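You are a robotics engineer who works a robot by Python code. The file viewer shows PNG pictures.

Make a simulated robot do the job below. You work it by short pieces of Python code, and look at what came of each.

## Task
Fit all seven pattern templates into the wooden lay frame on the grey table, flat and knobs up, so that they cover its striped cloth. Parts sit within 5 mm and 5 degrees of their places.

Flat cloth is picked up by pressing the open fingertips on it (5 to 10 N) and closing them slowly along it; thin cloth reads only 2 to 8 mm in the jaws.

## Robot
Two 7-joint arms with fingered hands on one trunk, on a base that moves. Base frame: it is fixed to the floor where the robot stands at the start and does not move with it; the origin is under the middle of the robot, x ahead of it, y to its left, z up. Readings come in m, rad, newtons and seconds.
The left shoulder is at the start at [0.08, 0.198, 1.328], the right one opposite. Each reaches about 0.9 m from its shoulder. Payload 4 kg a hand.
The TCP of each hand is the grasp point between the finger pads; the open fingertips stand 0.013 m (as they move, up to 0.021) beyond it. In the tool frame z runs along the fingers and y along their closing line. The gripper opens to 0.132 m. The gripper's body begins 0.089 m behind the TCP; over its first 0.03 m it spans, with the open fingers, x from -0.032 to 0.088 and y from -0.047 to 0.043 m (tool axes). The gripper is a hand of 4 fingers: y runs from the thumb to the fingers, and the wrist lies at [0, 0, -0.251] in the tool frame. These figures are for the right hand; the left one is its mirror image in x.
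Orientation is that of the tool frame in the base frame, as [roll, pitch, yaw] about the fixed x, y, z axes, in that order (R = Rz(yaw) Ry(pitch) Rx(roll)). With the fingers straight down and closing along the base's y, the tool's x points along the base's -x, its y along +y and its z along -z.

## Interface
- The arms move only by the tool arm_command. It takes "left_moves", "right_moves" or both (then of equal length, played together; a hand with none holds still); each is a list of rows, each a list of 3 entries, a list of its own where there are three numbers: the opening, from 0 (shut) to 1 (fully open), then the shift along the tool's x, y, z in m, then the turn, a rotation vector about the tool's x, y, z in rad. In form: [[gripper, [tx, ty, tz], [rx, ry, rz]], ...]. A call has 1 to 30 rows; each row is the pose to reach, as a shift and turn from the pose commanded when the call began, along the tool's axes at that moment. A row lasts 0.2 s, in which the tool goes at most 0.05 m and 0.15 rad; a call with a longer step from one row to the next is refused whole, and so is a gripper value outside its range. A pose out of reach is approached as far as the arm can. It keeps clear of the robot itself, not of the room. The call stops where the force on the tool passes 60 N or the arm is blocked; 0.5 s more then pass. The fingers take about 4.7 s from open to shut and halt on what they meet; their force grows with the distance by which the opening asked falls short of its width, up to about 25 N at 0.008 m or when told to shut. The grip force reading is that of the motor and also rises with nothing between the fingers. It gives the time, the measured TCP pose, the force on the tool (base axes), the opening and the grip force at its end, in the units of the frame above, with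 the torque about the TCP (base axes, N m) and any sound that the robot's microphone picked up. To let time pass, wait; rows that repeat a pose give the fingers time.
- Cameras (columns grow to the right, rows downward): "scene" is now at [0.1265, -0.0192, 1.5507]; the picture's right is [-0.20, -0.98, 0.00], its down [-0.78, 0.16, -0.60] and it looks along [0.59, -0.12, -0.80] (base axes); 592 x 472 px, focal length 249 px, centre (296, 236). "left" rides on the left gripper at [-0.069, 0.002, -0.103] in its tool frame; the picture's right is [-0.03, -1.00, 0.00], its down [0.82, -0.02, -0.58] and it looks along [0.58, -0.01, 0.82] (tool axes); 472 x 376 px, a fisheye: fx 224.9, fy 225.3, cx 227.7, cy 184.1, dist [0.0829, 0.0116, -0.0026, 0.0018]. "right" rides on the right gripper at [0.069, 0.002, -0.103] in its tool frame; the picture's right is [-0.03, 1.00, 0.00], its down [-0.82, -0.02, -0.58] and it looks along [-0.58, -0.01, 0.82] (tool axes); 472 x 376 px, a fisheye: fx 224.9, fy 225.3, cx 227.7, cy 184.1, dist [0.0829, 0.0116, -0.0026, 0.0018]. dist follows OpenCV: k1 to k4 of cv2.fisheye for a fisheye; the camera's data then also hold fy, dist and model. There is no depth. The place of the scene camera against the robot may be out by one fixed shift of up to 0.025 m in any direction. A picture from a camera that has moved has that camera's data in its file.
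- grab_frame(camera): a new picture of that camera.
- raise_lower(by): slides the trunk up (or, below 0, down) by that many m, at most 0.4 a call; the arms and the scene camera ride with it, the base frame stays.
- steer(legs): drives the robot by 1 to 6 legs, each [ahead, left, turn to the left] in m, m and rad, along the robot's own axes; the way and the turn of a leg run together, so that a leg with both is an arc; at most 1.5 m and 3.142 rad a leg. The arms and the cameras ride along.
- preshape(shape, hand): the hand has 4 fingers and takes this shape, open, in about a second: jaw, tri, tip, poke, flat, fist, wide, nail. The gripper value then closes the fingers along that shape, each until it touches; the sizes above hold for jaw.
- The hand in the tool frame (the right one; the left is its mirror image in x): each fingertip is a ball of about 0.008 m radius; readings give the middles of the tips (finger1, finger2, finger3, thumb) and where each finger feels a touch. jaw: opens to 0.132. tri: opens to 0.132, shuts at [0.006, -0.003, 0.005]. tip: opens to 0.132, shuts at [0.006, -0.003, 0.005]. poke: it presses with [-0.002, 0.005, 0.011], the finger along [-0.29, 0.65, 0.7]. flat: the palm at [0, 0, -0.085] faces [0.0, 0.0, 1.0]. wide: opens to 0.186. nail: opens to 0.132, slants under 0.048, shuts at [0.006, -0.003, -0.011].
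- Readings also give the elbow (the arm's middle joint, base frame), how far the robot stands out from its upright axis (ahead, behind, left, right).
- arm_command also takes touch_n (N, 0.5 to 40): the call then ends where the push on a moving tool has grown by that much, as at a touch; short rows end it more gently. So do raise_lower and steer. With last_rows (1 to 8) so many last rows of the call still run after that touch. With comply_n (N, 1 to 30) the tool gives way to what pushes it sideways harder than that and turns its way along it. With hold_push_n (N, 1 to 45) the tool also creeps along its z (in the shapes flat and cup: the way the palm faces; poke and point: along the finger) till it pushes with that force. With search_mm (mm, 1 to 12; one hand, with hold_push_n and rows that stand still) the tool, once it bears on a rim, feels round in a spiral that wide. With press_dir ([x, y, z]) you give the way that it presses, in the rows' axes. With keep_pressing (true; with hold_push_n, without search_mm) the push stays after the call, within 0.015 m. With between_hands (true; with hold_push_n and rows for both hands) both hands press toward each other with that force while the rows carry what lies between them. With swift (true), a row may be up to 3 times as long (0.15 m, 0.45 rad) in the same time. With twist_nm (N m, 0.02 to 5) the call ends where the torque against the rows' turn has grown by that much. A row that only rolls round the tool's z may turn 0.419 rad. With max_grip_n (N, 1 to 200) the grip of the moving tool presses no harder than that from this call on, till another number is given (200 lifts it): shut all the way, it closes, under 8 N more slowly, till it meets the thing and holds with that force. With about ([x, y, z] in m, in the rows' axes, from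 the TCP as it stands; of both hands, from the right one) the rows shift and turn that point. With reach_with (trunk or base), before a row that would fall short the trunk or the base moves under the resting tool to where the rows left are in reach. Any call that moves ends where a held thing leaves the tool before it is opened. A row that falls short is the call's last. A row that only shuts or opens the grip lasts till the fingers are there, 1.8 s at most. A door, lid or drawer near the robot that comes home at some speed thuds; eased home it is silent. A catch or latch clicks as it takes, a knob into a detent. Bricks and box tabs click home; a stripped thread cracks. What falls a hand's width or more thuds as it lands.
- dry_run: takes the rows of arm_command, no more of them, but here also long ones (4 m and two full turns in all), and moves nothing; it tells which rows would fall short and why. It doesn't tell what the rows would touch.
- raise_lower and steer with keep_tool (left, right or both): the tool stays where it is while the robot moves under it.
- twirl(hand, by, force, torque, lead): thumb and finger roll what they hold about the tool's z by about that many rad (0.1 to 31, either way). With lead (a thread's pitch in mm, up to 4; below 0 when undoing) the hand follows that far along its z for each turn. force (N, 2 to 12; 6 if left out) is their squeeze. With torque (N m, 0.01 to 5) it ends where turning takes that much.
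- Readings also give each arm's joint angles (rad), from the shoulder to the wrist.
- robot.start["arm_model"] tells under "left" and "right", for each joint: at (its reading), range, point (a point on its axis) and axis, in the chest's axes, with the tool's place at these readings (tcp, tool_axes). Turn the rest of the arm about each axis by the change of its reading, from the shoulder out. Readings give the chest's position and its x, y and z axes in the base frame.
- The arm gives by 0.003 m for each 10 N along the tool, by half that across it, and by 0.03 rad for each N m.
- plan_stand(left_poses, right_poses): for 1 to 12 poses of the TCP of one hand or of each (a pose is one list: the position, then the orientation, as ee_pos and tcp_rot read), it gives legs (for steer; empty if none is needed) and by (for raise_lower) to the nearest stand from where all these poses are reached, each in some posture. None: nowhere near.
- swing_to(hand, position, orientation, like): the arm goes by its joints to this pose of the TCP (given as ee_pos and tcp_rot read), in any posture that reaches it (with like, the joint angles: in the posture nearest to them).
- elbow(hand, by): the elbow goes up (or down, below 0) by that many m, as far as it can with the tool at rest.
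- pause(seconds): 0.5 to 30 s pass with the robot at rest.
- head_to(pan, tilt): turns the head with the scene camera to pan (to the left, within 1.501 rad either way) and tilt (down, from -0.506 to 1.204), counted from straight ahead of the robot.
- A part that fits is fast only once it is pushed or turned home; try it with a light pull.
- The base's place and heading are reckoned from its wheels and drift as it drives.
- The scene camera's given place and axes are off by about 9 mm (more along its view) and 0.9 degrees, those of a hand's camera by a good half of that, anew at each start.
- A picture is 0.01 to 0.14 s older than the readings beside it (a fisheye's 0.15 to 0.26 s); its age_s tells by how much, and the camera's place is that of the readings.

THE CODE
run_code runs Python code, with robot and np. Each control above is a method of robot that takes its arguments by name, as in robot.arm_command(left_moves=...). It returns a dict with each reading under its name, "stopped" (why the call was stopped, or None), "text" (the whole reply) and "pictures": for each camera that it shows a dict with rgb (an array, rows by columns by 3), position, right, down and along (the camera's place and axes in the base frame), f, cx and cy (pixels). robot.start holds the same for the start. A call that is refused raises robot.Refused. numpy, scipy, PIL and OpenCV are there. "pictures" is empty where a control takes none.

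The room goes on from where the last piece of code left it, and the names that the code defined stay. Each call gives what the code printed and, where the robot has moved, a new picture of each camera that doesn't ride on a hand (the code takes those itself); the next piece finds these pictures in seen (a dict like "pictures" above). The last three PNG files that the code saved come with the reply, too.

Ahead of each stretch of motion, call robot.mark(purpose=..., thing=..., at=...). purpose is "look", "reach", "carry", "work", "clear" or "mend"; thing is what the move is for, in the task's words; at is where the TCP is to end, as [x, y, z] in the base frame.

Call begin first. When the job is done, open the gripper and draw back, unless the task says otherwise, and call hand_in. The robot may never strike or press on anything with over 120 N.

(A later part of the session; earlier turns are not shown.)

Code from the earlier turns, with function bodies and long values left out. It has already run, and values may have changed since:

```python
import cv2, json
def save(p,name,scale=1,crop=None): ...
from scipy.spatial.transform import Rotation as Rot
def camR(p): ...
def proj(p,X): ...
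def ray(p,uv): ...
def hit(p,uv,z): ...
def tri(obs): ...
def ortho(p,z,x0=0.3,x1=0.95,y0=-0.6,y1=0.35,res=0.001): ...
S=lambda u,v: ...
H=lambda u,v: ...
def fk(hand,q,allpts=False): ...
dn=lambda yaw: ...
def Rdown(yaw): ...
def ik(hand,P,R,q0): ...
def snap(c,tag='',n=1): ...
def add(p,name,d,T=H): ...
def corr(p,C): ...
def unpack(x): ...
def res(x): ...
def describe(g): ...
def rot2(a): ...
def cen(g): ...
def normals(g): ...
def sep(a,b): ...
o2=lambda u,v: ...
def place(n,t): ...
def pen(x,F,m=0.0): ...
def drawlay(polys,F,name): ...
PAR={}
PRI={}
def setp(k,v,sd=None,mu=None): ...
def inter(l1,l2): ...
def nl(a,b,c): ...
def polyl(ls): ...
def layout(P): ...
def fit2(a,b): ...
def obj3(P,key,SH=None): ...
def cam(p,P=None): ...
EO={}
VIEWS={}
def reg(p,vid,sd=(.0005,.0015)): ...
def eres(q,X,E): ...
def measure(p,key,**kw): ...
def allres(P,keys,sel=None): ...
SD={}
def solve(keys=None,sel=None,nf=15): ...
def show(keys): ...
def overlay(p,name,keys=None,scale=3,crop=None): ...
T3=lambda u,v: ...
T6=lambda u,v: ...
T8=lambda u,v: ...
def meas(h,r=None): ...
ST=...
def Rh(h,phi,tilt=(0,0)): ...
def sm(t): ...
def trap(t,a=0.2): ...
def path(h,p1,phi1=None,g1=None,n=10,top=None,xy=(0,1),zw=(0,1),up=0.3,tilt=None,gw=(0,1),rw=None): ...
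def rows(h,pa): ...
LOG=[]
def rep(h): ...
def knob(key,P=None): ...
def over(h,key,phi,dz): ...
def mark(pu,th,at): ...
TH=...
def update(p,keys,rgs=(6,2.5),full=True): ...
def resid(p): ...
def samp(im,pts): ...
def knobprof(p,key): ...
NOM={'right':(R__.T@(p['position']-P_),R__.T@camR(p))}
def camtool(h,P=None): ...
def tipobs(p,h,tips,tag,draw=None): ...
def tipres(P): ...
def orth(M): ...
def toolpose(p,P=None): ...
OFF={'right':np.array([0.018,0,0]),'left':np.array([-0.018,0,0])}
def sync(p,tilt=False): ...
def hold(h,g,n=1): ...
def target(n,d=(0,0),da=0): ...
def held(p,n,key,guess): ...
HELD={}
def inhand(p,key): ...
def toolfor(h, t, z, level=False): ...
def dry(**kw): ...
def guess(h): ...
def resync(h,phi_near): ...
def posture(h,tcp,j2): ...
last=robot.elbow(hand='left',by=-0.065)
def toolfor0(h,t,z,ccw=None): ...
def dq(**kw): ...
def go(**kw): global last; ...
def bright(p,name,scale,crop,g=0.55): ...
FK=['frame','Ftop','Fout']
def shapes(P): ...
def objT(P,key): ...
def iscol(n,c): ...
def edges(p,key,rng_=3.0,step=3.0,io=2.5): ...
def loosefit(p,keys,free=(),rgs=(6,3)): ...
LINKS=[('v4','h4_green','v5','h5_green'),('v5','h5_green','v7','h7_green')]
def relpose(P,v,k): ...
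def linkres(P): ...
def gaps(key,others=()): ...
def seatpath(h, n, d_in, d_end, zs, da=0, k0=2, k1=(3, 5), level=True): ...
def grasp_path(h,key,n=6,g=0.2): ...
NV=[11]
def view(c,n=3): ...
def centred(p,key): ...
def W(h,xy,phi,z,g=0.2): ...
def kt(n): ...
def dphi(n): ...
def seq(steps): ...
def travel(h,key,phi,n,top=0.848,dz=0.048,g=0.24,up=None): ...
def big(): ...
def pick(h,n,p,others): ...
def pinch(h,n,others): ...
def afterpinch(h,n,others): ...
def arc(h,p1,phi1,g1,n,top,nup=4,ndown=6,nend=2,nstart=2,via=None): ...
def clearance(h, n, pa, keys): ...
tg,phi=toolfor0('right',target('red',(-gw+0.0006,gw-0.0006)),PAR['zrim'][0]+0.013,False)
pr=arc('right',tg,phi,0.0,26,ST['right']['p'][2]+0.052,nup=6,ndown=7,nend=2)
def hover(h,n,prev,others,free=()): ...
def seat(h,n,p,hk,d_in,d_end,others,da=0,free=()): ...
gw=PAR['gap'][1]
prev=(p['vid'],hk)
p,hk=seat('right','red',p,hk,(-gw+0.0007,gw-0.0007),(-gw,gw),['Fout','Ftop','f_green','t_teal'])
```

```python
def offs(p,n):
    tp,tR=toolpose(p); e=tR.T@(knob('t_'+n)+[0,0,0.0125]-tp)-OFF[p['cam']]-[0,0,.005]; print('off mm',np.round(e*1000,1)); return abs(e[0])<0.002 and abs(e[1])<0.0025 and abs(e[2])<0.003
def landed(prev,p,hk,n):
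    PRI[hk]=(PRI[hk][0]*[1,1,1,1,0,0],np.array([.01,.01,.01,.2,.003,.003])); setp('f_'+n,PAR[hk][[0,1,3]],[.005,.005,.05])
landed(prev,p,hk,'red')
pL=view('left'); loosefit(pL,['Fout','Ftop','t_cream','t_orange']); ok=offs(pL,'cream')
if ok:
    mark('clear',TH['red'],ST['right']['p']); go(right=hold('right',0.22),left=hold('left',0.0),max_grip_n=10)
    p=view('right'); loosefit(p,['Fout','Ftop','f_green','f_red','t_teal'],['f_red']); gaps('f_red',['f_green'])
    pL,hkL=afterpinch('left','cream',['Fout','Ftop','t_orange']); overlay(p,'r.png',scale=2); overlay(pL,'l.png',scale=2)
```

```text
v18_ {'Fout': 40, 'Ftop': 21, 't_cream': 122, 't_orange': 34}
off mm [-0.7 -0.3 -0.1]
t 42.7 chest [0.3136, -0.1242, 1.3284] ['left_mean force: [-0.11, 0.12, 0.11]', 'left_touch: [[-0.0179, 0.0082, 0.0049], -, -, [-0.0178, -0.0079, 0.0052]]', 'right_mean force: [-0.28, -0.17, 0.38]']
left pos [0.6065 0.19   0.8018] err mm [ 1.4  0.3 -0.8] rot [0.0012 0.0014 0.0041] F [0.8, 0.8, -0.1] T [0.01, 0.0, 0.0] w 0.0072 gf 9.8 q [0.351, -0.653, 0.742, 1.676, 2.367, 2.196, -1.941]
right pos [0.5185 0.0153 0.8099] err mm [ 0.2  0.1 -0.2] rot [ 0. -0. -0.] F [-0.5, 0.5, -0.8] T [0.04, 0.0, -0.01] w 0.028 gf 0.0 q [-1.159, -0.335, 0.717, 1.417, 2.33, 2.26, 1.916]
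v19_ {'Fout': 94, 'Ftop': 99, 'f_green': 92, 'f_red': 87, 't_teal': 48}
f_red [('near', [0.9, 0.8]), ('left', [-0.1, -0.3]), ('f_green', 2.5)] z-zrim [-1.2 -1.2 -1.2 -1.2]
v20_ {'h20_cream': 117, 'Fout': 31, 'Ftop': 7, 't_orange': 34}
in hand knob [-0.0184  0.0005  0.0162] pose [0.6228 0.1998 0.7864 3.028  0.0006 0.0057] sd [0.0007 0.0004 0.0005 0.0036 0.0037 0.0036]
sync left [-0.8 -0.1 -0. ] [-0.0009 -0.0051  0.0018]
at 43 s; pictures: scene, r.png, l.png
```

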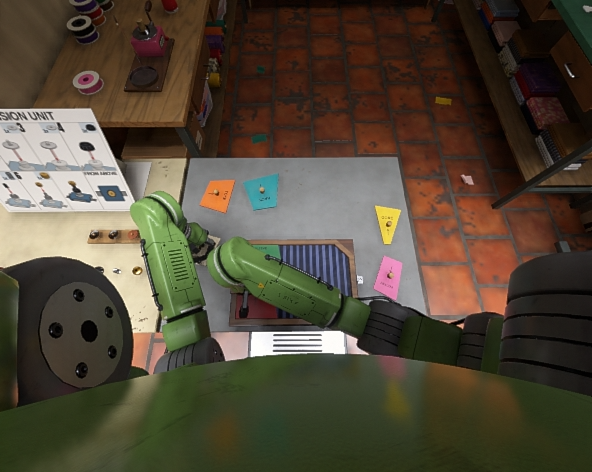

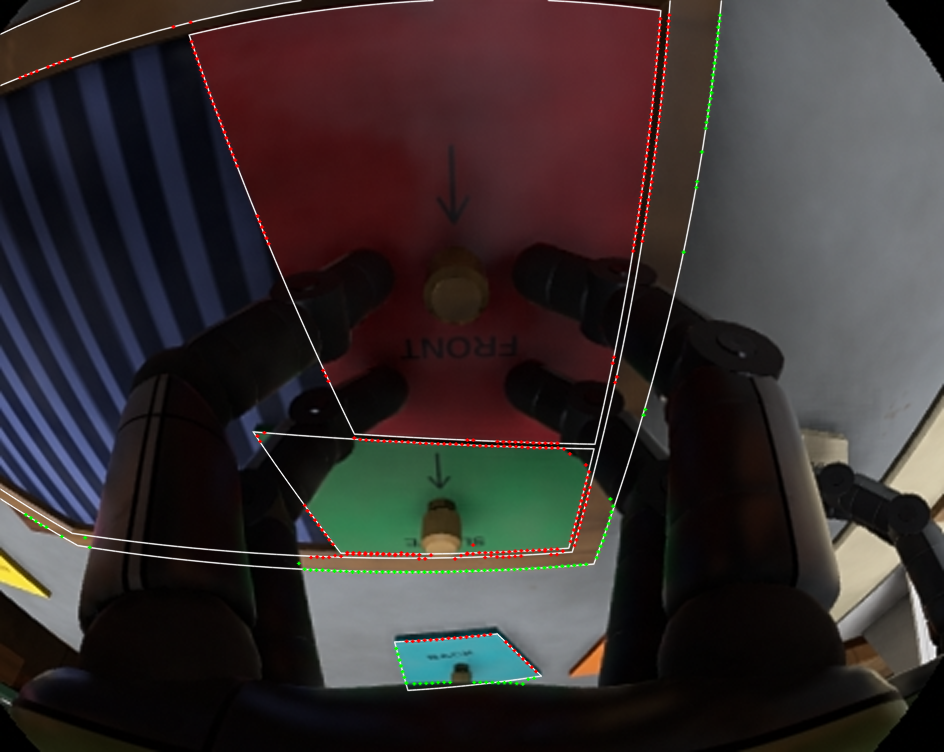

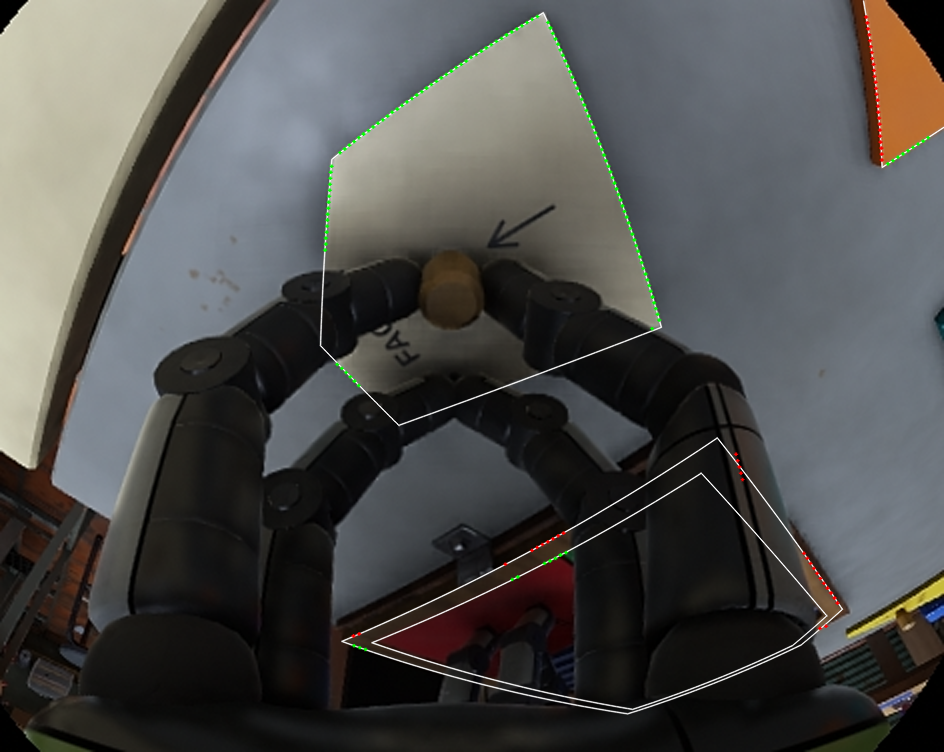

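```python
MASK=np.zeros((376,472),np.uint8)
for poly in ([(70,690),(108,440),(118,360),(245,275),(365,240),(430,240),(430,300),(385,355),(460,360),(460,415),(400,470),(345,530),(345,690)],[(850,690),(825,450),(785,330),(650,260),(540,235),(475,240),(475,300),(540,345),(460,360),(460,415),(520,470),(580,530),(580,690)],[(0,672),(944,672),(944,752),(0,752)]):
    cv2.fillPoly(MASK,[np.array(poly,np.int32)//2],2)
for (v,k),E in list(EO.items()):
    if VIEWS[v]['cam']!='scene' and v not in('v0left','v0right','v1left','v1right','v2','v6'):
        VIEWS[v]['mask']=MASK; E=E[MASK[E[:,2].astype(int),E[:,1].astype(int)]==0]
        if len(E)>3: EO[(v,k)]=E
        else: EO.pop((v,k))
def view(c,n=3):
    p=snap(c,n=n); reg(p,f'v{NV[0]}_',(.0012,.0025)); NV[0]+=1
    if c!='scene': p['mask']=MASK
    return p
loosefit(pL,[hkL,'Fout','Ftop','t_orange'],[hkL],rgs=(3,)); inhand(pL,hkL); ST['left']['tilt']*=0.4
tg,phi=toolfor0('left',target('cream',(gw-0.0008,-gw+0.0008)),PAR['zrim'][0]+0.013,True)
pl=arc('left',tg,phi,0.0,30,ST['left']['p'][2]+0.052,nup=9,ndown=7,nend=2,nstart=1,via=(0.03,0))
ty=over('right','t_yellow',4.6,0.046); pr=arc('right',ty,4.6,0.24,20,0.847,nup=4,ndown=6,nend=0,nstart=2,via=(0.03,0.02)); pr+=[pr[-1]]*10
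assert clearance('left','cream',pl,['f_green','f_red','t_teal','t_orange'])>0.008 and dry(right=pr,left=pl)
print(phi,[round(np.linalg.norm(a['p']-b['p']),2) for a,b in zip(pl,pr)])
for d in (0.02,0.04): print(dq(right=pr,left=[dict(w,p=w['p']+[0,-d*i/29,d/4]) for i,w in enumerate(pl)])[:200])
```

```text
v20_ {'h20_cream': 99, 'Fout': 13, 'Ftop': 7, 't_orange': 34}
in hand knob [-0.0185  0.0005  0.0167] pose [ 0.6235  0.1995  0.7856  3.0251  0.     -0.    ] sd [0.0009 0.0006 0.0008 0.0041 0.004  0.004 ]
clearance (np.float64(0.0186), 'f_green')
['every row is in reach']
4.208445628654821 [np.float64(0.19), np.float64(0.19), np.float64(0.19), np.float64(0.19), np.float64(0.19), np.float64(0.19), np.float64(0.19), np.float64(0.2), np.float64(0.2), np.float64(0.21), np.float64(0.22), np.float64(0.23), np.float64(0.24), np.float64(0.26), np.float64(0.27), np.float64(0.28), np.float64(0.29), np.float64(0.29), np.float64(0.28), np.float64(0.27), np.float64(0.25), np.float64(0.24), np.float64(0.23), np.float64(0.22), np.float64(0.21), np.float64(0.21), np.float64(0.21), np.float64(0.2), np.float64(0.2), np.float64(0.2)]
every row is in reach
every row is in reach
at 43 s; pictures: scene
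```

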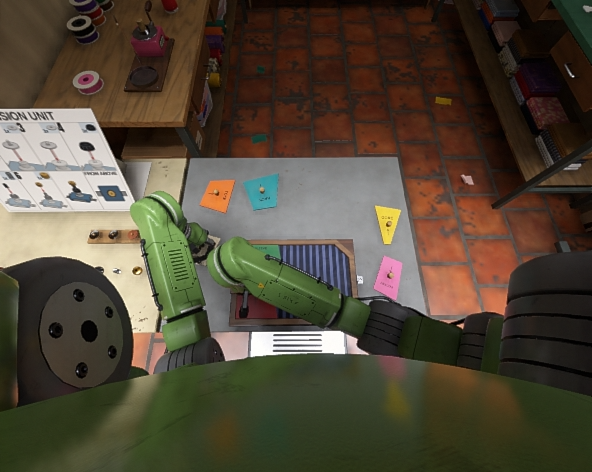

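```python
pr=arc('right',ty,4.6,0.24,17,0.847,nup=4,ndown=6,nend=0,nstart=2,via=(0.03,0.02)); pr+=[pr[-1]]*13
assert dry(right=pr,left=pl)
mark('carry',TH['cream'],tg)
if go(right=pr,left=pl):
    prevL=(pL['vid'],hkL); pL,hkL=hover('left','cream',prevL,FK+['f_green','f_red','t_teal','t_pink']); overlay(pL,'l.png')
    p=view('right'); loosefit(p,['Fout','Ftop','t_yellow','t_pink','t_teal']); centred(p,'t_yellow'); overlay(p,'r.png',scale=2)
```

```text
['every row is in reach']
t 49.8 chest [0.3146, -0.1271, 1.3299] ['left_touch: [[-0.0175, 0.008, 0.004], -, -, [-0.0185, -0.0068, 0.0053]]']
left pos [ 0.6287 -0.1861  0.8234] err mm [ 0.2  1.1 -0.6] rot [ 0.0057  0.0021 -0.0018] F [-0.1, 0.3, -1.0] T [0.02, 0.0, -0.01] w 0.007 gf 9.9 q [-0.902, 0.11, -0.014, 1.845, 2.128, 2.532, 2.431]
right pos [ 0.7544 -0.3507  0.8314] err mm [ 2.1 -0.8  0. ] rot [-0.0013 -0.0025  0.0032] F [0.1, 0.4, 0.2] T [-0.01, 0.03, -0.02] w 0.0295 gf 0.0 q [0.194, -0.567, 1.185, 1.114, 2.396, 2.142, -0.73]
moved in hand (free fit) [-0.   0.   0.7] [ 0.0072 -0.0232  0.0096] [0.0009 0.0001 0.0006 0.0047 0.0265 0.0841]
v21_ {'h21_cream': 99, 'frame': 28, 'Ftop': 77, 'Fout': 97, 'f_green': 6, 'f_red': 35, 't_teal': 28, 't_pink': 0}
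h21_cream [('right', [-0.5, -0.2]), ('chamfer', [0.3, -0.0]), ('far', [1.1, 1.3])] z-zrim [14.6 15.  12.7 11.4 13. ]
v21_ h21_cream [(2, 43, 0.0, 0.3), (3, 41, 0.0, 0.3), (4, 15, -0.0, 0.3)]
v21_ frame [(1, 28, 1.23, 0.3)]
v21_ Fout [(0, 8, -0.06, 0.3), (1, 28, -0.16, 0.3), (2, 13, -0.25, 0.3), (3, 35, 0.16, 0.3), (4, 13, -0.17, 0.3)]
v21_ f_green [(0, 4, 0.01, 0.5), (3, 2, -0.17, 0.5)]
v21_ f_red [(0, 9, -0.32, 0.5), (1, 18, 0.29, 0.5), (2, 8, -0.14, 0.5)]
v21_ t_teal [(0, 12, -0.1, 0.45), (1, 4, -0.0, 0.45), (2, 1, -0.35, 0.3), (3, 11, -0.05, 0.3)]
v21_ Ftop [(0, 13, 0.21, 0.68), (1, 22, -0.26, 0.68), (2, 14, 1.82, 0.68), (3, 28, 0.16, 0.68)]
v22_ {'Fout': 25, 'Ftop': 15, 't_yellow': 104, 't_pink': 82, 't_teal': 29}
knob in tool [17.   2.7 33.5]
at 50 s; pictures: scene, l.png, r.png
```

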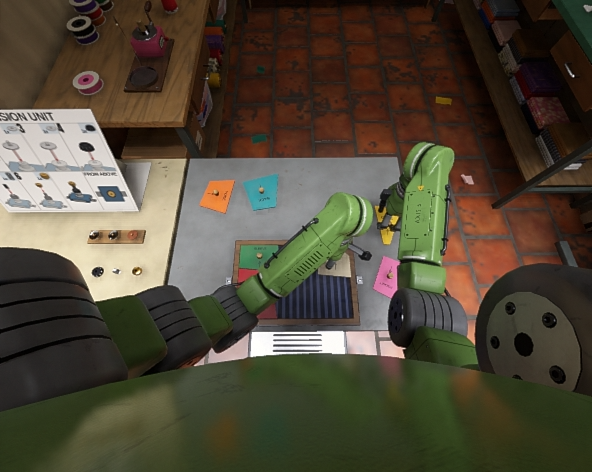

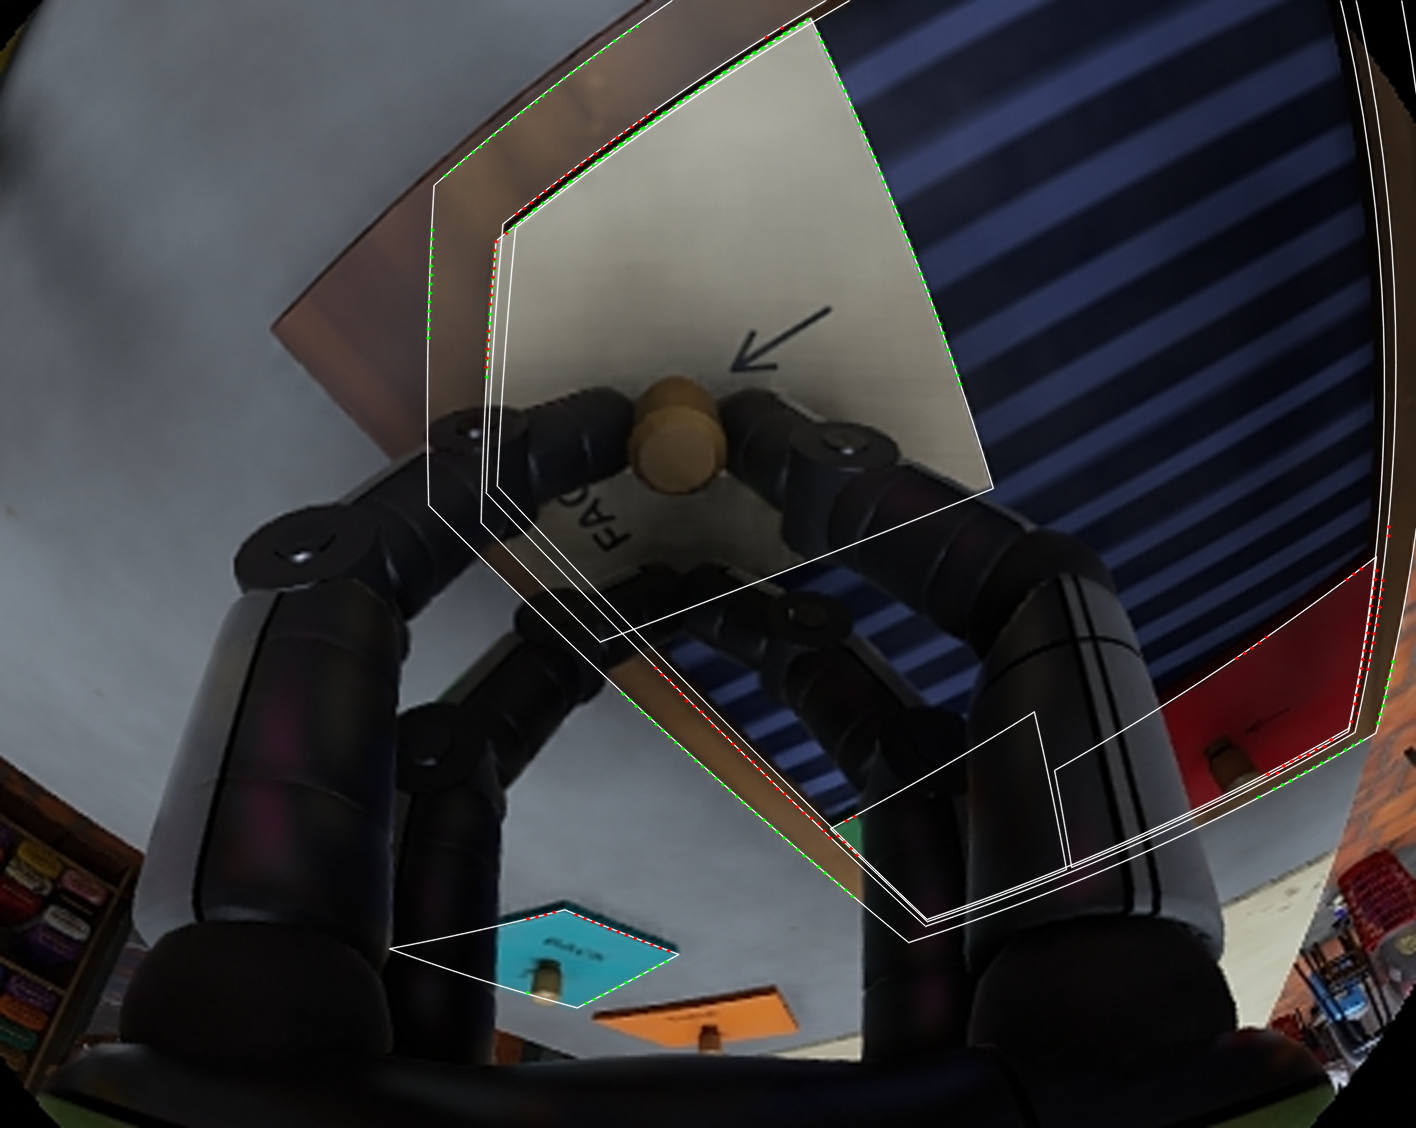

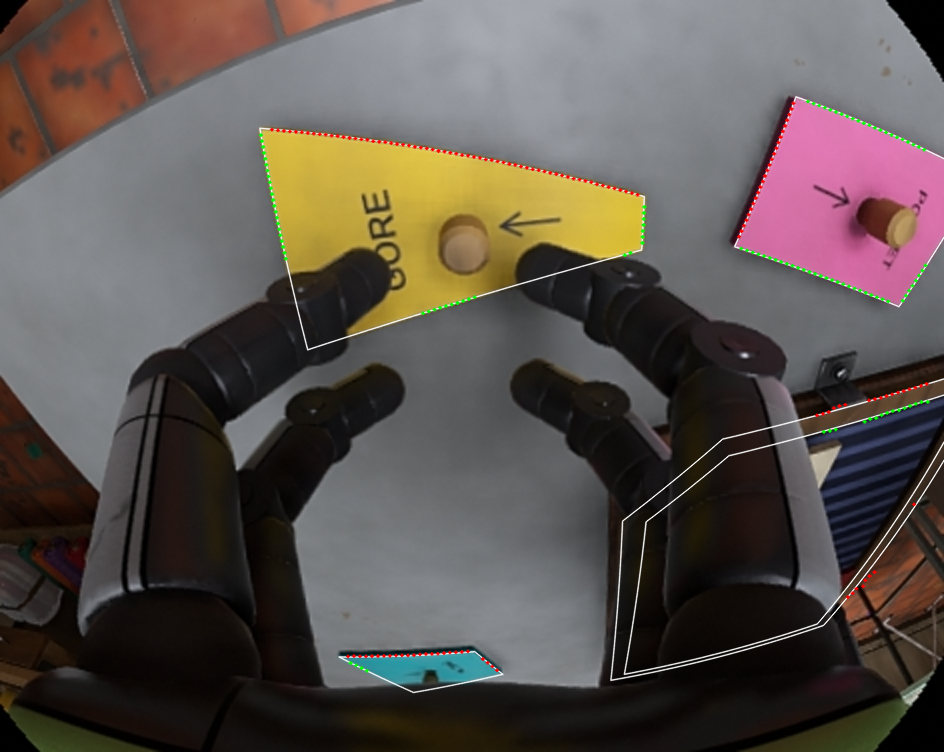

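```python
MASK[:336][MASK[:336]==2]=1
def drop(p,key,es=None):
    k=(p['vid'],key)
    if k not in EO: return
    E=EO[k][~np.isin(EO[k][:,0],es)] if es else []
    if len(E)>3: EO[k]=E
    else: EO.pop(k)
def occl(p,hk):
    # drop the points of other things that lie on or next to the held plate's outline
    X=obj3(PAR,hk); q=cam(p); m=np.zeros((376,472),np.uint8)
    for dz in (0,0.005): cv2.fillPoly(m,[np.round(proj(q,np.concatenate([np.linspace(X[i-1],X[i],30) for i in range(len(X))])-[0,0,dz])).astype(np.int32)],1)
    m=cv2.dilate(m,np.ones((7,7),np.uint8))
    for (v,k),E in list(EO.items()):
        if v==p['vid'] and k!=hk:
            E=E[m[E[:,2].round().astype(int),E[:,1].round().astype(int)]==0]
            if len(E)>3: EO[(v,k)]=E
            else: EO.pop((v,k))
occl(pL,hkL); drop(pL,'frame'); measure(pL,hkL,rng_=2); measure(VIEWS[prevL[0]],prevL[1],rng_=2); LINKS.append((*prevL,pL['vid'],hkL))
big(); resid(pL); gaps(hkL); gaps('f_red',['f_green']); gaps('f_green'); show(['left',pL['vid']])
a=VIEWS[prevL[0]]['rgb'].astype(float).mean(2); b=pL['rgb'].astype(float).mean(2)
save(np.clip(np.stack([a,b,b],2)*1.3,0,255).astype(np.uint8),'k.png',5,(140,0,350,225))
```

```text
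(np.float64(764.912653261645), 8119) 14
zt [0.7856] +- [0.0003]
zrim [0.7946] +- [0.0003]
zin [0.7935] +- [0.0003]
fdim [0.2111 0.3212 0.0405 0.0401] +- [0.0003 0.0004 0.0002 0.0002]
gap [0.0006 0.001 ] +- [0.0001 0.0002]
v21_ h21_cream [(1, 1, -0.25, 0.3), (2, 54, 0.03, 0.3), (3, 41, -0.07, 0.3), (4, 16, 0.07, 0.3)]
v21_ Fout [(0, 8, 0.01, 0.3), (1, 28, 0.01, 0.3), (2, 13, -0.02, 0.3), (3, 35, 0.09, 0.3), (4, 13, -0.13, 0.3)]
v21_ f_green [(0, 4, 0.01, 0.5), (3, 2, 0.03, 0.5)]
v21_ f_red [(0, 9, -0.32, 0.5), (1, 18, 0.06, 0.5), (2, 8, -0.08, 0.5)]
v21_ t_teal [(0, 12, -0.08, 0.45), (1, 4, 0.0, 0.45), (2, 1, -0.38, 0.3), (3, 11, -0.02, 0.3)]
v21_ Ftop [(0, 13, 0.28, 0.68), (3, 28, 0.11, 0.68)]
h21_cream [('right', [-0.7, -0.3]), ('chamfer', [0.1, -0.3]), ('far', [0.8, 1.0])] z-zrim [13.3 13.3 12.  11.9 12.7]
f_red [('near', [0.3, 0.3]), ('left', [-0.1, -0.1]), ('f_green', 2.8)] z-zrim [-1.1 -1.1 -1.1 -1.1]
f_green [('far', [-0.0, -0.1]), ('left', [-0.0, -0.1])] z-zrim [-1.1 -1.1 -1.1 -1.1]
left [ 0.002  -0.0011  0.0042 -0.0024 -0.0003  0.0125] +- [0.0002 0.0001 0.0002 0.001  0.0011 0.0007]
v21_ [ 0.0011 -0.0016 -0.0008  0.0006 -0.0013 -0.0003] +- [0.0004 0.0004 0.0005 0.0017 0.0012 0.0012]
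at 50 s; pictures: k.png
```

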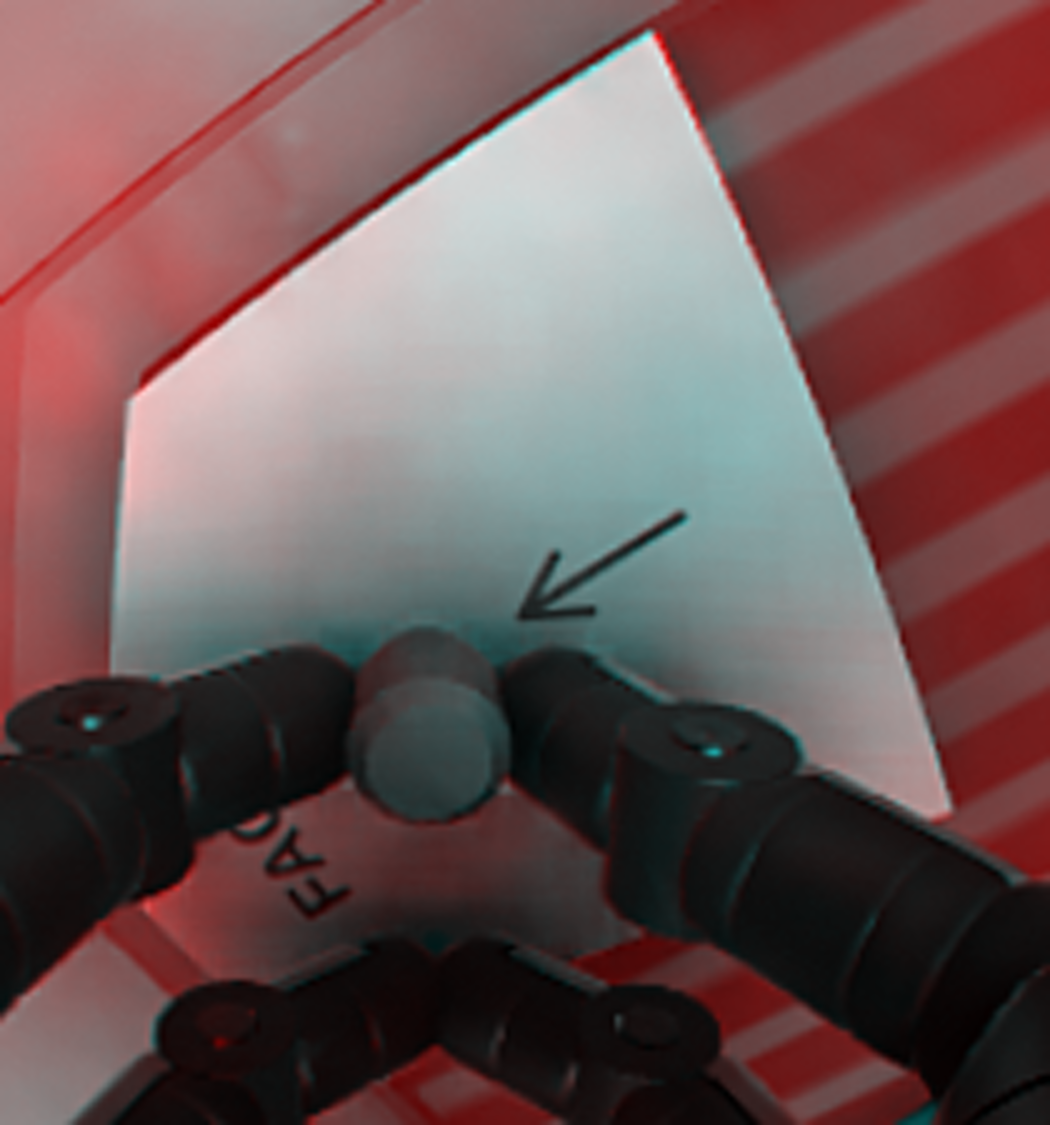

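```python
gw=PAR['gap'][1]
prevL=(pL['vid'],hkL); pL,hkL=seat('left','cream',pL,hkL,(0.0002,-0.0002),(0.0008,-0.0008),['Fout','Ftop','f_green','f_red','t_teal']); bright(pL,'l.png',3,None)
```

```text
in hand knob [-0.0184  0.0006  0.0162] pose [ 0.6131 -0.2022  0.8072  0.1086  0.0021 -0.0138] sd [0.0004 0.0004 0.0005 0.0029 0.0059 0.0064]
sync left [ 0.3 -1.1 -0.4] [ 0.0062  0.0019 -0.0034]
[[  0.2   1.1  -5.2]
 [  0.8   0.5 -12.9]] -0.006614396657503185 [-0.0014  0.0096]
['every row is in reach']
t 51.8 chest [0.3146, -0.1271, 1.3298] ['left_touch: [[-0.0176, 0.0079, 0.0047], -, -, [-0.0182, -0.0081, 0.0061]]', "stopped in row 8 (left hand): the force on the tool changed by as much as was asked; the commanded pose now lies on the row's line, as far along as the tool got"]
left pos [ 0.6299 -0.1878  0.8102] err mm [0. 0. 0.] rot [-0.  0.  0.] F [-0.2, 2.0, -0.7] T [0.04, 0.0, 0.01] w 0.0069 gf 9.9 q [-0.895, 0.119, -0.038, 1.82, 2.196, 2.457, 2.482]
moved in hand (free fit) [-0.5  0.3  0.3] [ 0.0153 -0.0078 -0.0058] [0.0002 0.0001 0.0005 0.0032 0.0141 0.0256]
v23_ {'h23_cream': 114, 'Fout': 105, 'Ftop': 95, 'f_green': 0, 'f_red': 33, 't_teal': 22}
h23_cream [('right', [0.1, 0.1]), ('chamfer', [-0.0, -0.0]), ('far', [0.4, 0.4])] z-zrim [ 0.8  1.2 -0.1 -1.4 -0.4]
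v23_ h23_cream [(1, 2, -1.3, 0.3), (2, 54, 0.0, 0.3), (3, 41, -0.01, 0.3), (4, 17, 0.01, 0.3)]
v23_ Fout [(1, 28, -0.01, 0.3), (2, 23, -0.04, 0.3), (3, 37, 0.04, 0.3), (4, 17, -0.06, 0.3)]
v23_ f_red [(0, 9, -0.29, 0.5), (1, 12, 0.04, 0.5), (2, 12, 0.01, 0.5)]
v23_ t_teal [(0, 12, 0.0, 0.45), (1, 4, 0.08, 0.45), (3, 6, 0.01, 0.3)]
v23_ Ftop [(0, 6, 0.11, 0.68), (1, 39, 0.04, 0.68), (2, 16, 0.01, 0.68), (3, 34, 0.14, 0.68)]
at 52 s; pictures: scene, l.png
```

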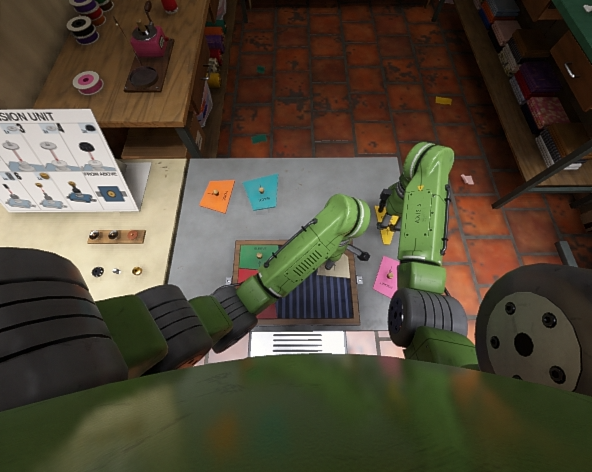

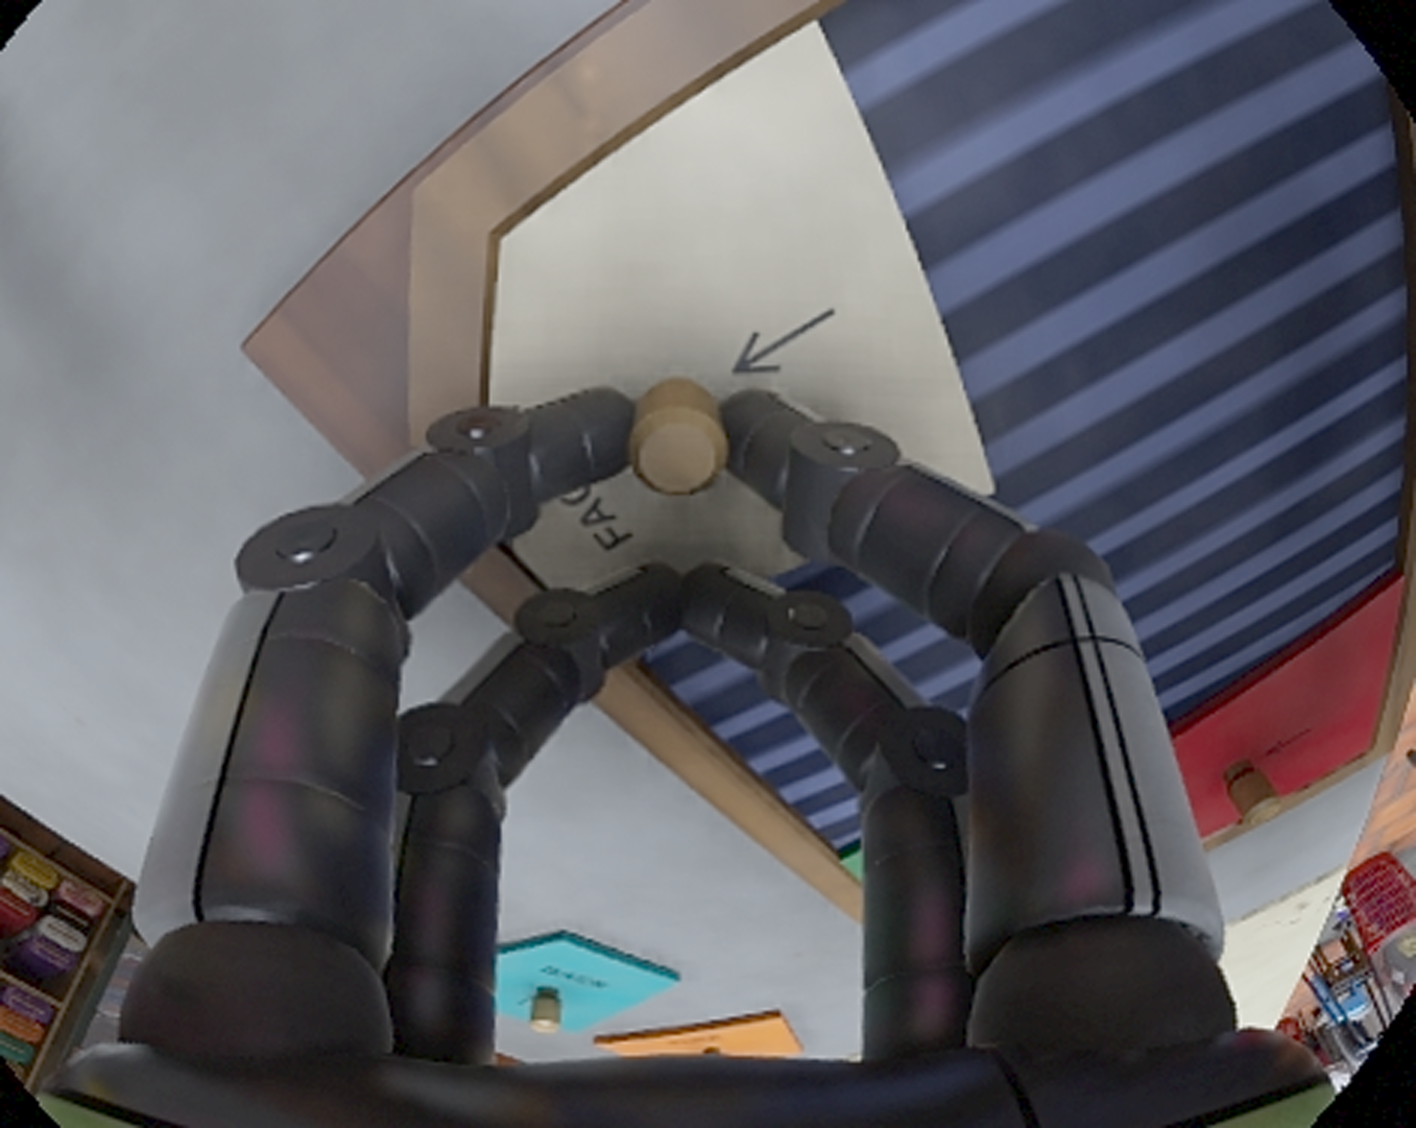

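```python
setp('f_cream',PAR[hkL][[0,1,3]],[.005,.005,.05])
sync(p,True); pr=grasp_path('right','t_yellow',5); pl=hold('left',0.22,5); assert dry(left=pl,right=pr)
mark('clear',TH['cream'],ST['left']['p']); go(left=pl,right=pr)
pL=view('left'); loosefit(pL,['Fout','Ftop','f_cream','f_red','t_teal'],['f_cream']); gaps('f_cream'); resid(pL)
p=view('right'); loosefit(p,['Fout','Ftop','t_yellow','t_pink']); offs(p,'yellow')
bright(pL,'l.png',2,None); overlay(p,'r.png',scale=2)
```

```text
sync right [ 2.6 -0.7 -0.2] [-0.0037 -0.0045  0.002 ]
['every row is in reach']
t 53.1 chest [0.3147, -0.1272, 1.3299] []
left pos [ 0.6302 -0.1882  0.8105] err mm [ 0.3 -0.4  0.3] rot [-0.001  -0.0017  0.002 ] F [0.7, 0.2, -0.7] T [0.03, -0.02, 0.0] w 0.0294 gf 0.0 q [-0.895, 0.119, -0.038, 1.82, 2.196, 2.456, 2.484]
right pos [ 0.7529 -0.3491  0.8036] err mm [0.6 0.3 0.5] rot [-0.0004 -0.0001  0.0012] F [0.9, -0.2, -1.0] T [0.01, 0.0, -0.01] w 0.0274 gf 0.0 q [0.188, -0.539, 1.101, 1.107, 2.45, 2.049, -0.672]
v24_ {'Fout': 102, 'Ftop': 96, 'f_cream': 97, 'f_red': 35, 't_teal': 22}
f_cream [('right', [0.1, 0.1]), ('chamfer', [-0.2, -0.1]), ('far', [0.3, 0.2])] z-zrim [-1.1 -1.1 -1.1 -1.1 -1.1]
v24_ Fout [(1, 29, -0.01, 0.3), (2, 19, -0.01, 0.3), (3, 38, 0.03, 0.3), (4, 16, -0.05, 0.3)]
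v24_ f_cream [(2, 42, 0.05, 0.5), (3, 41, -0.03, 0.5), (4, 14, 0.07, 0.5)]
v24_ f_red [(0, 9, 0.23, 0.5), (1, 12, 0.01, 0.5), (2, 14, 0.03, 0.5)]
v24_ t_teal [(0, 12, -0.03, 0.45), (1, 4, 0.11, 0.45), (3, 6, -0.01, 0.3)]
v24_ Ftop [(0, 6, 0.09, 0.68), (1, 39, 0.11, 0.68), (2, 16, 0.09, 0.68), (3, 35, 0.15, 0.68)]
v25_ {'Fout': 30, 'Ftop': 16, 't_yellow': 126, 't_pink': 73}
off mm [ 0.3 -0.9  1.3]
at 53 s; pictures: scene, l.png, r.png
```

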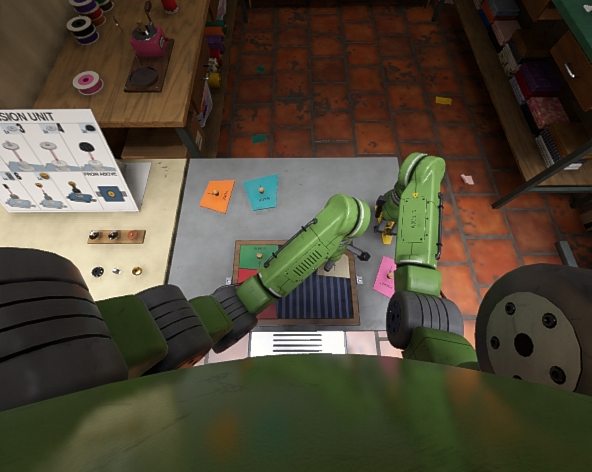

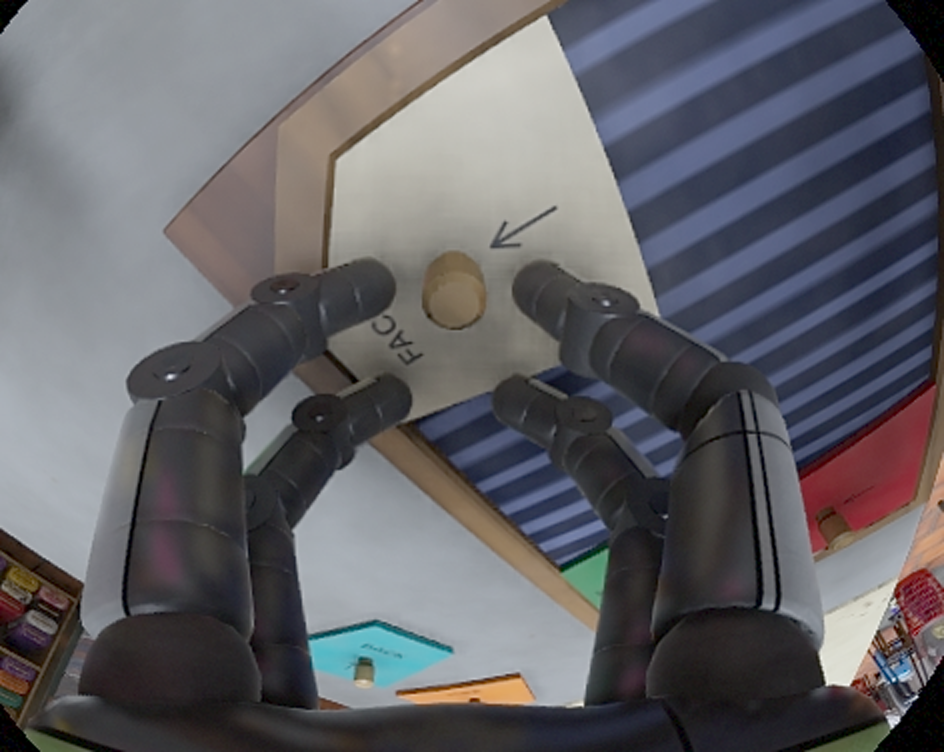

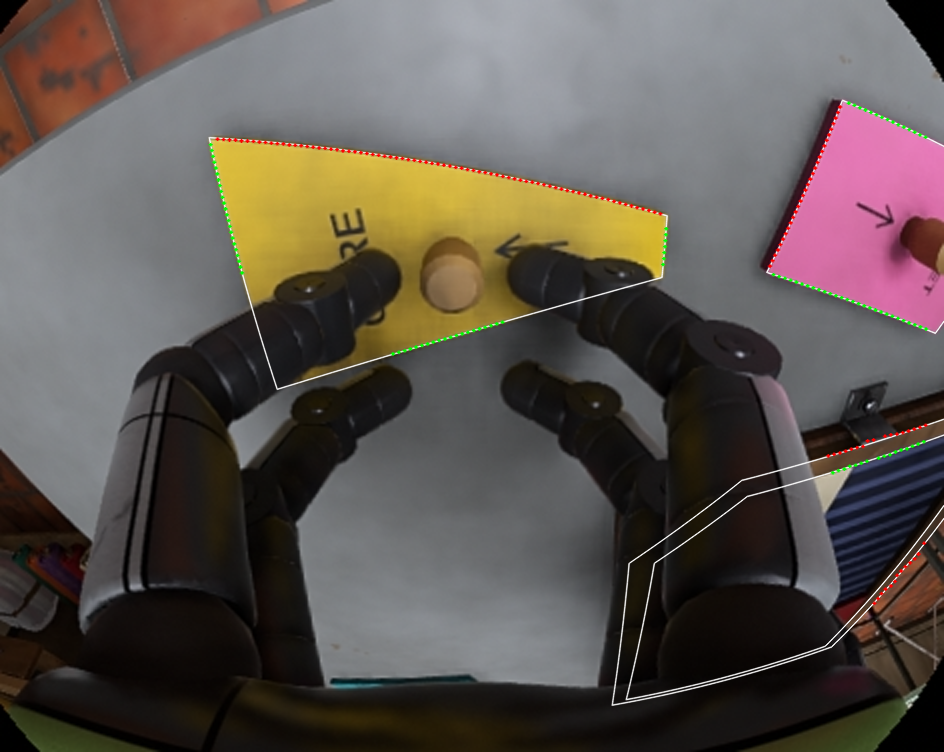

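```python
for v in ('v22_','v25_'): drop(VIEWS[v],'Fout',[0]); drop(VIEWS[v],'Ftop',[0])
mark('reach',TH['yellow'],ST['right']['p']); p,hk=pinch('right','yellow',['t_pink','Ftop']); drop(p,'Ftop',[0]); ST['right']['tilt']*=0.3
assert last['right_grip_width']>0.003
def fgaps(n,d,da=0,others=()):
    PAR['f0_'+n]=target(n,d,da); gaps('f0_'+n,others); PAR.pop('f0_'+n)
fgaps('yellow',(-0.0005,0.0012),0,['f_red','f_green'])
tg,phi=toolfor0('right',target('yellow',(-0.0005,0.0008)),PAR['zrim'][0]+0.013)
pr=arc('right',tg,phi,0.0,24,ST['right']['p'][2]+0.052,nup=7,ndown=7,nend=2,nstart=3)
to=over('left','t_orange',1.8,0.046); pl=arc('left',to,1.8,0.24,23,0.847,nup=4,ndown=7,nend=1,nstart=2); pl+=[pl[-1]]
px=arc('left',to,1.8,0.24,19,0.847,nup=4,ndown=7,nend=0,nstart=2); px+=[px[-1]]*5
pl=[dict(a,p=np.r_[b['p'][:2],a['p'][2]]) for a,b in zip(pl,px)]
assert clearance('right','yellow',pr,['f_green','f_red','f_cream','t_pink'])>0.008 and dry(right=pr,left=pl)
mark('carry',TH['yellow'],tg)
if go(right=pr,left=pl):
    prev=(p['vid'],hk); p,hk=hover('right','yellow',prev,['Fout','Ftop','f_green','f_red','f_cream']); occl(p,hk); overlay(p,'r.png')
    pL=view('left'); loosefit(pL,['Fout','Ftop','t_orange','t_teal']); centred(pL,'t_orange'); overlay(pL,'l.png',scale=2)
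```

```text
t 54.9 chest [0.3147, -0.1272, 1.3298] ['left_mean force: [-0.04, 0.1, -0.03]', 'right_mean force: [0.13, 0.24, 0.07]', 'right_touch: [[0.0195, 0.0086, 0.005], -, -, [0.0184, -0.0087, 0.0049]]']
right pos [ 0.7527 -0.349   0.8036] err mm [0.4 0.4 0.5] rot [ 0.0006 -0.0002  0.0012] F [0.6, 0.0, 0.0] T [-0.02, 0.01, 0.02] w 0.008 gf 10.1 q [0.19, -0.539, 1.101, 1.108, 2.45, 2.049, -0.672]
v26_ {'h26_yellow': 153, 't_pink': 70, 'Ftop': 17}
in hand knob [0.0185 0.0001 0.0172] pose [ 0.7633 -0.368   0.786   0.0143 -0.0008  0.0008] sd [0.0004 0.0006 0.0006 0.0052 0.0038 0.0038]
sync right [0.  0.4 0.1] [-0.0018 -0.0016 -0.0011]
f0_yellow [('near', [0.5, 0.5]), ('f_red', 1.1), ('f_green', 2.6)] z-zrim [-1.1 -1.1 -1.1 -1.1]
clearance (np.float64(0.018), 'f_cream')
['every row is in reach']
t 60.8 chest [0.3151, -0.1256, 1.3294] ['right_touch: [[0.0195, 0.0084, 0.0049], -, -, [0.0181, -0.0078, 0.0042]]']
left pos [0.8149 0.1702 0.8324] err mm [ 0.9 -0.5  0.8] rot [-0.0055 -0.0029 -0.0004] F [0.5, -0.7, 0.5] T [-0.03, 0.0, -0.02] w 0.0311 gf 0.1 q [0.115, 0.175, 0.358, 1.307, 2.293, 2.32, -0.834]
right pos [ 0.5046 -0.0463  0.8257] err mm [-1.   0.4  0.8] rot [ 0.004   0.0015 -0.0005] F [0.1, 0.3, -0.5] T [-0.04, 0.03, 0.03] w 0.008 gf 10.1 q [-1.141, -0.684, 0.981, 1.484, 2.354, 2.22, 0.471]
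moved in hand (free fit) [0.1 0.1 0.5] [0.0012 0.0035 0.0148] [0.0006 0.0002 0.0002 0.008  0.0165 0.0198]
v27_ {'h27_yellow': 108, 'Fout': 99, 'Ftop': 82, 'f_green': 25, 'f_red': 30, 'f_cream': 0}
h27_yellow [('near', [-0.5, -0.2]), ('f_green', 3.5), ('f_red', 0.1)] z-zrim [14.6 14.5 13.  13.6]
v27_ h27_yellow [(0, 9, 0.01, 0.3), (1, 57, 0.02, 0.8), (2, 29, -0.01, 0.3), (3, 13, 0.04, 0.3)]
v27_ Fout [(0, 31, -0.02, 0.3), (3, 32, -0.06, 0.3), (4, 36, 0.11, 0.3)]
v27_ f_green [(0, 4, 0.04, 0.5), (3, 21, 0.02, 0.8)]
v27_ f_red [(0, 30, -0.02, 0.5)]
v27_ Ftop [(0, 32, 0.16, 0.68), (3, 30, 0.18, 0.68), (4, 20, -1.44, 0.68)]
v28_ {'Fout': 25, 'Ftop': 21, 't_orange': 112, 't_teal': 51}
knob in tool [-18.1   1.2  34.2]
at 61 s; pictures: scene, r.png, l.png
```

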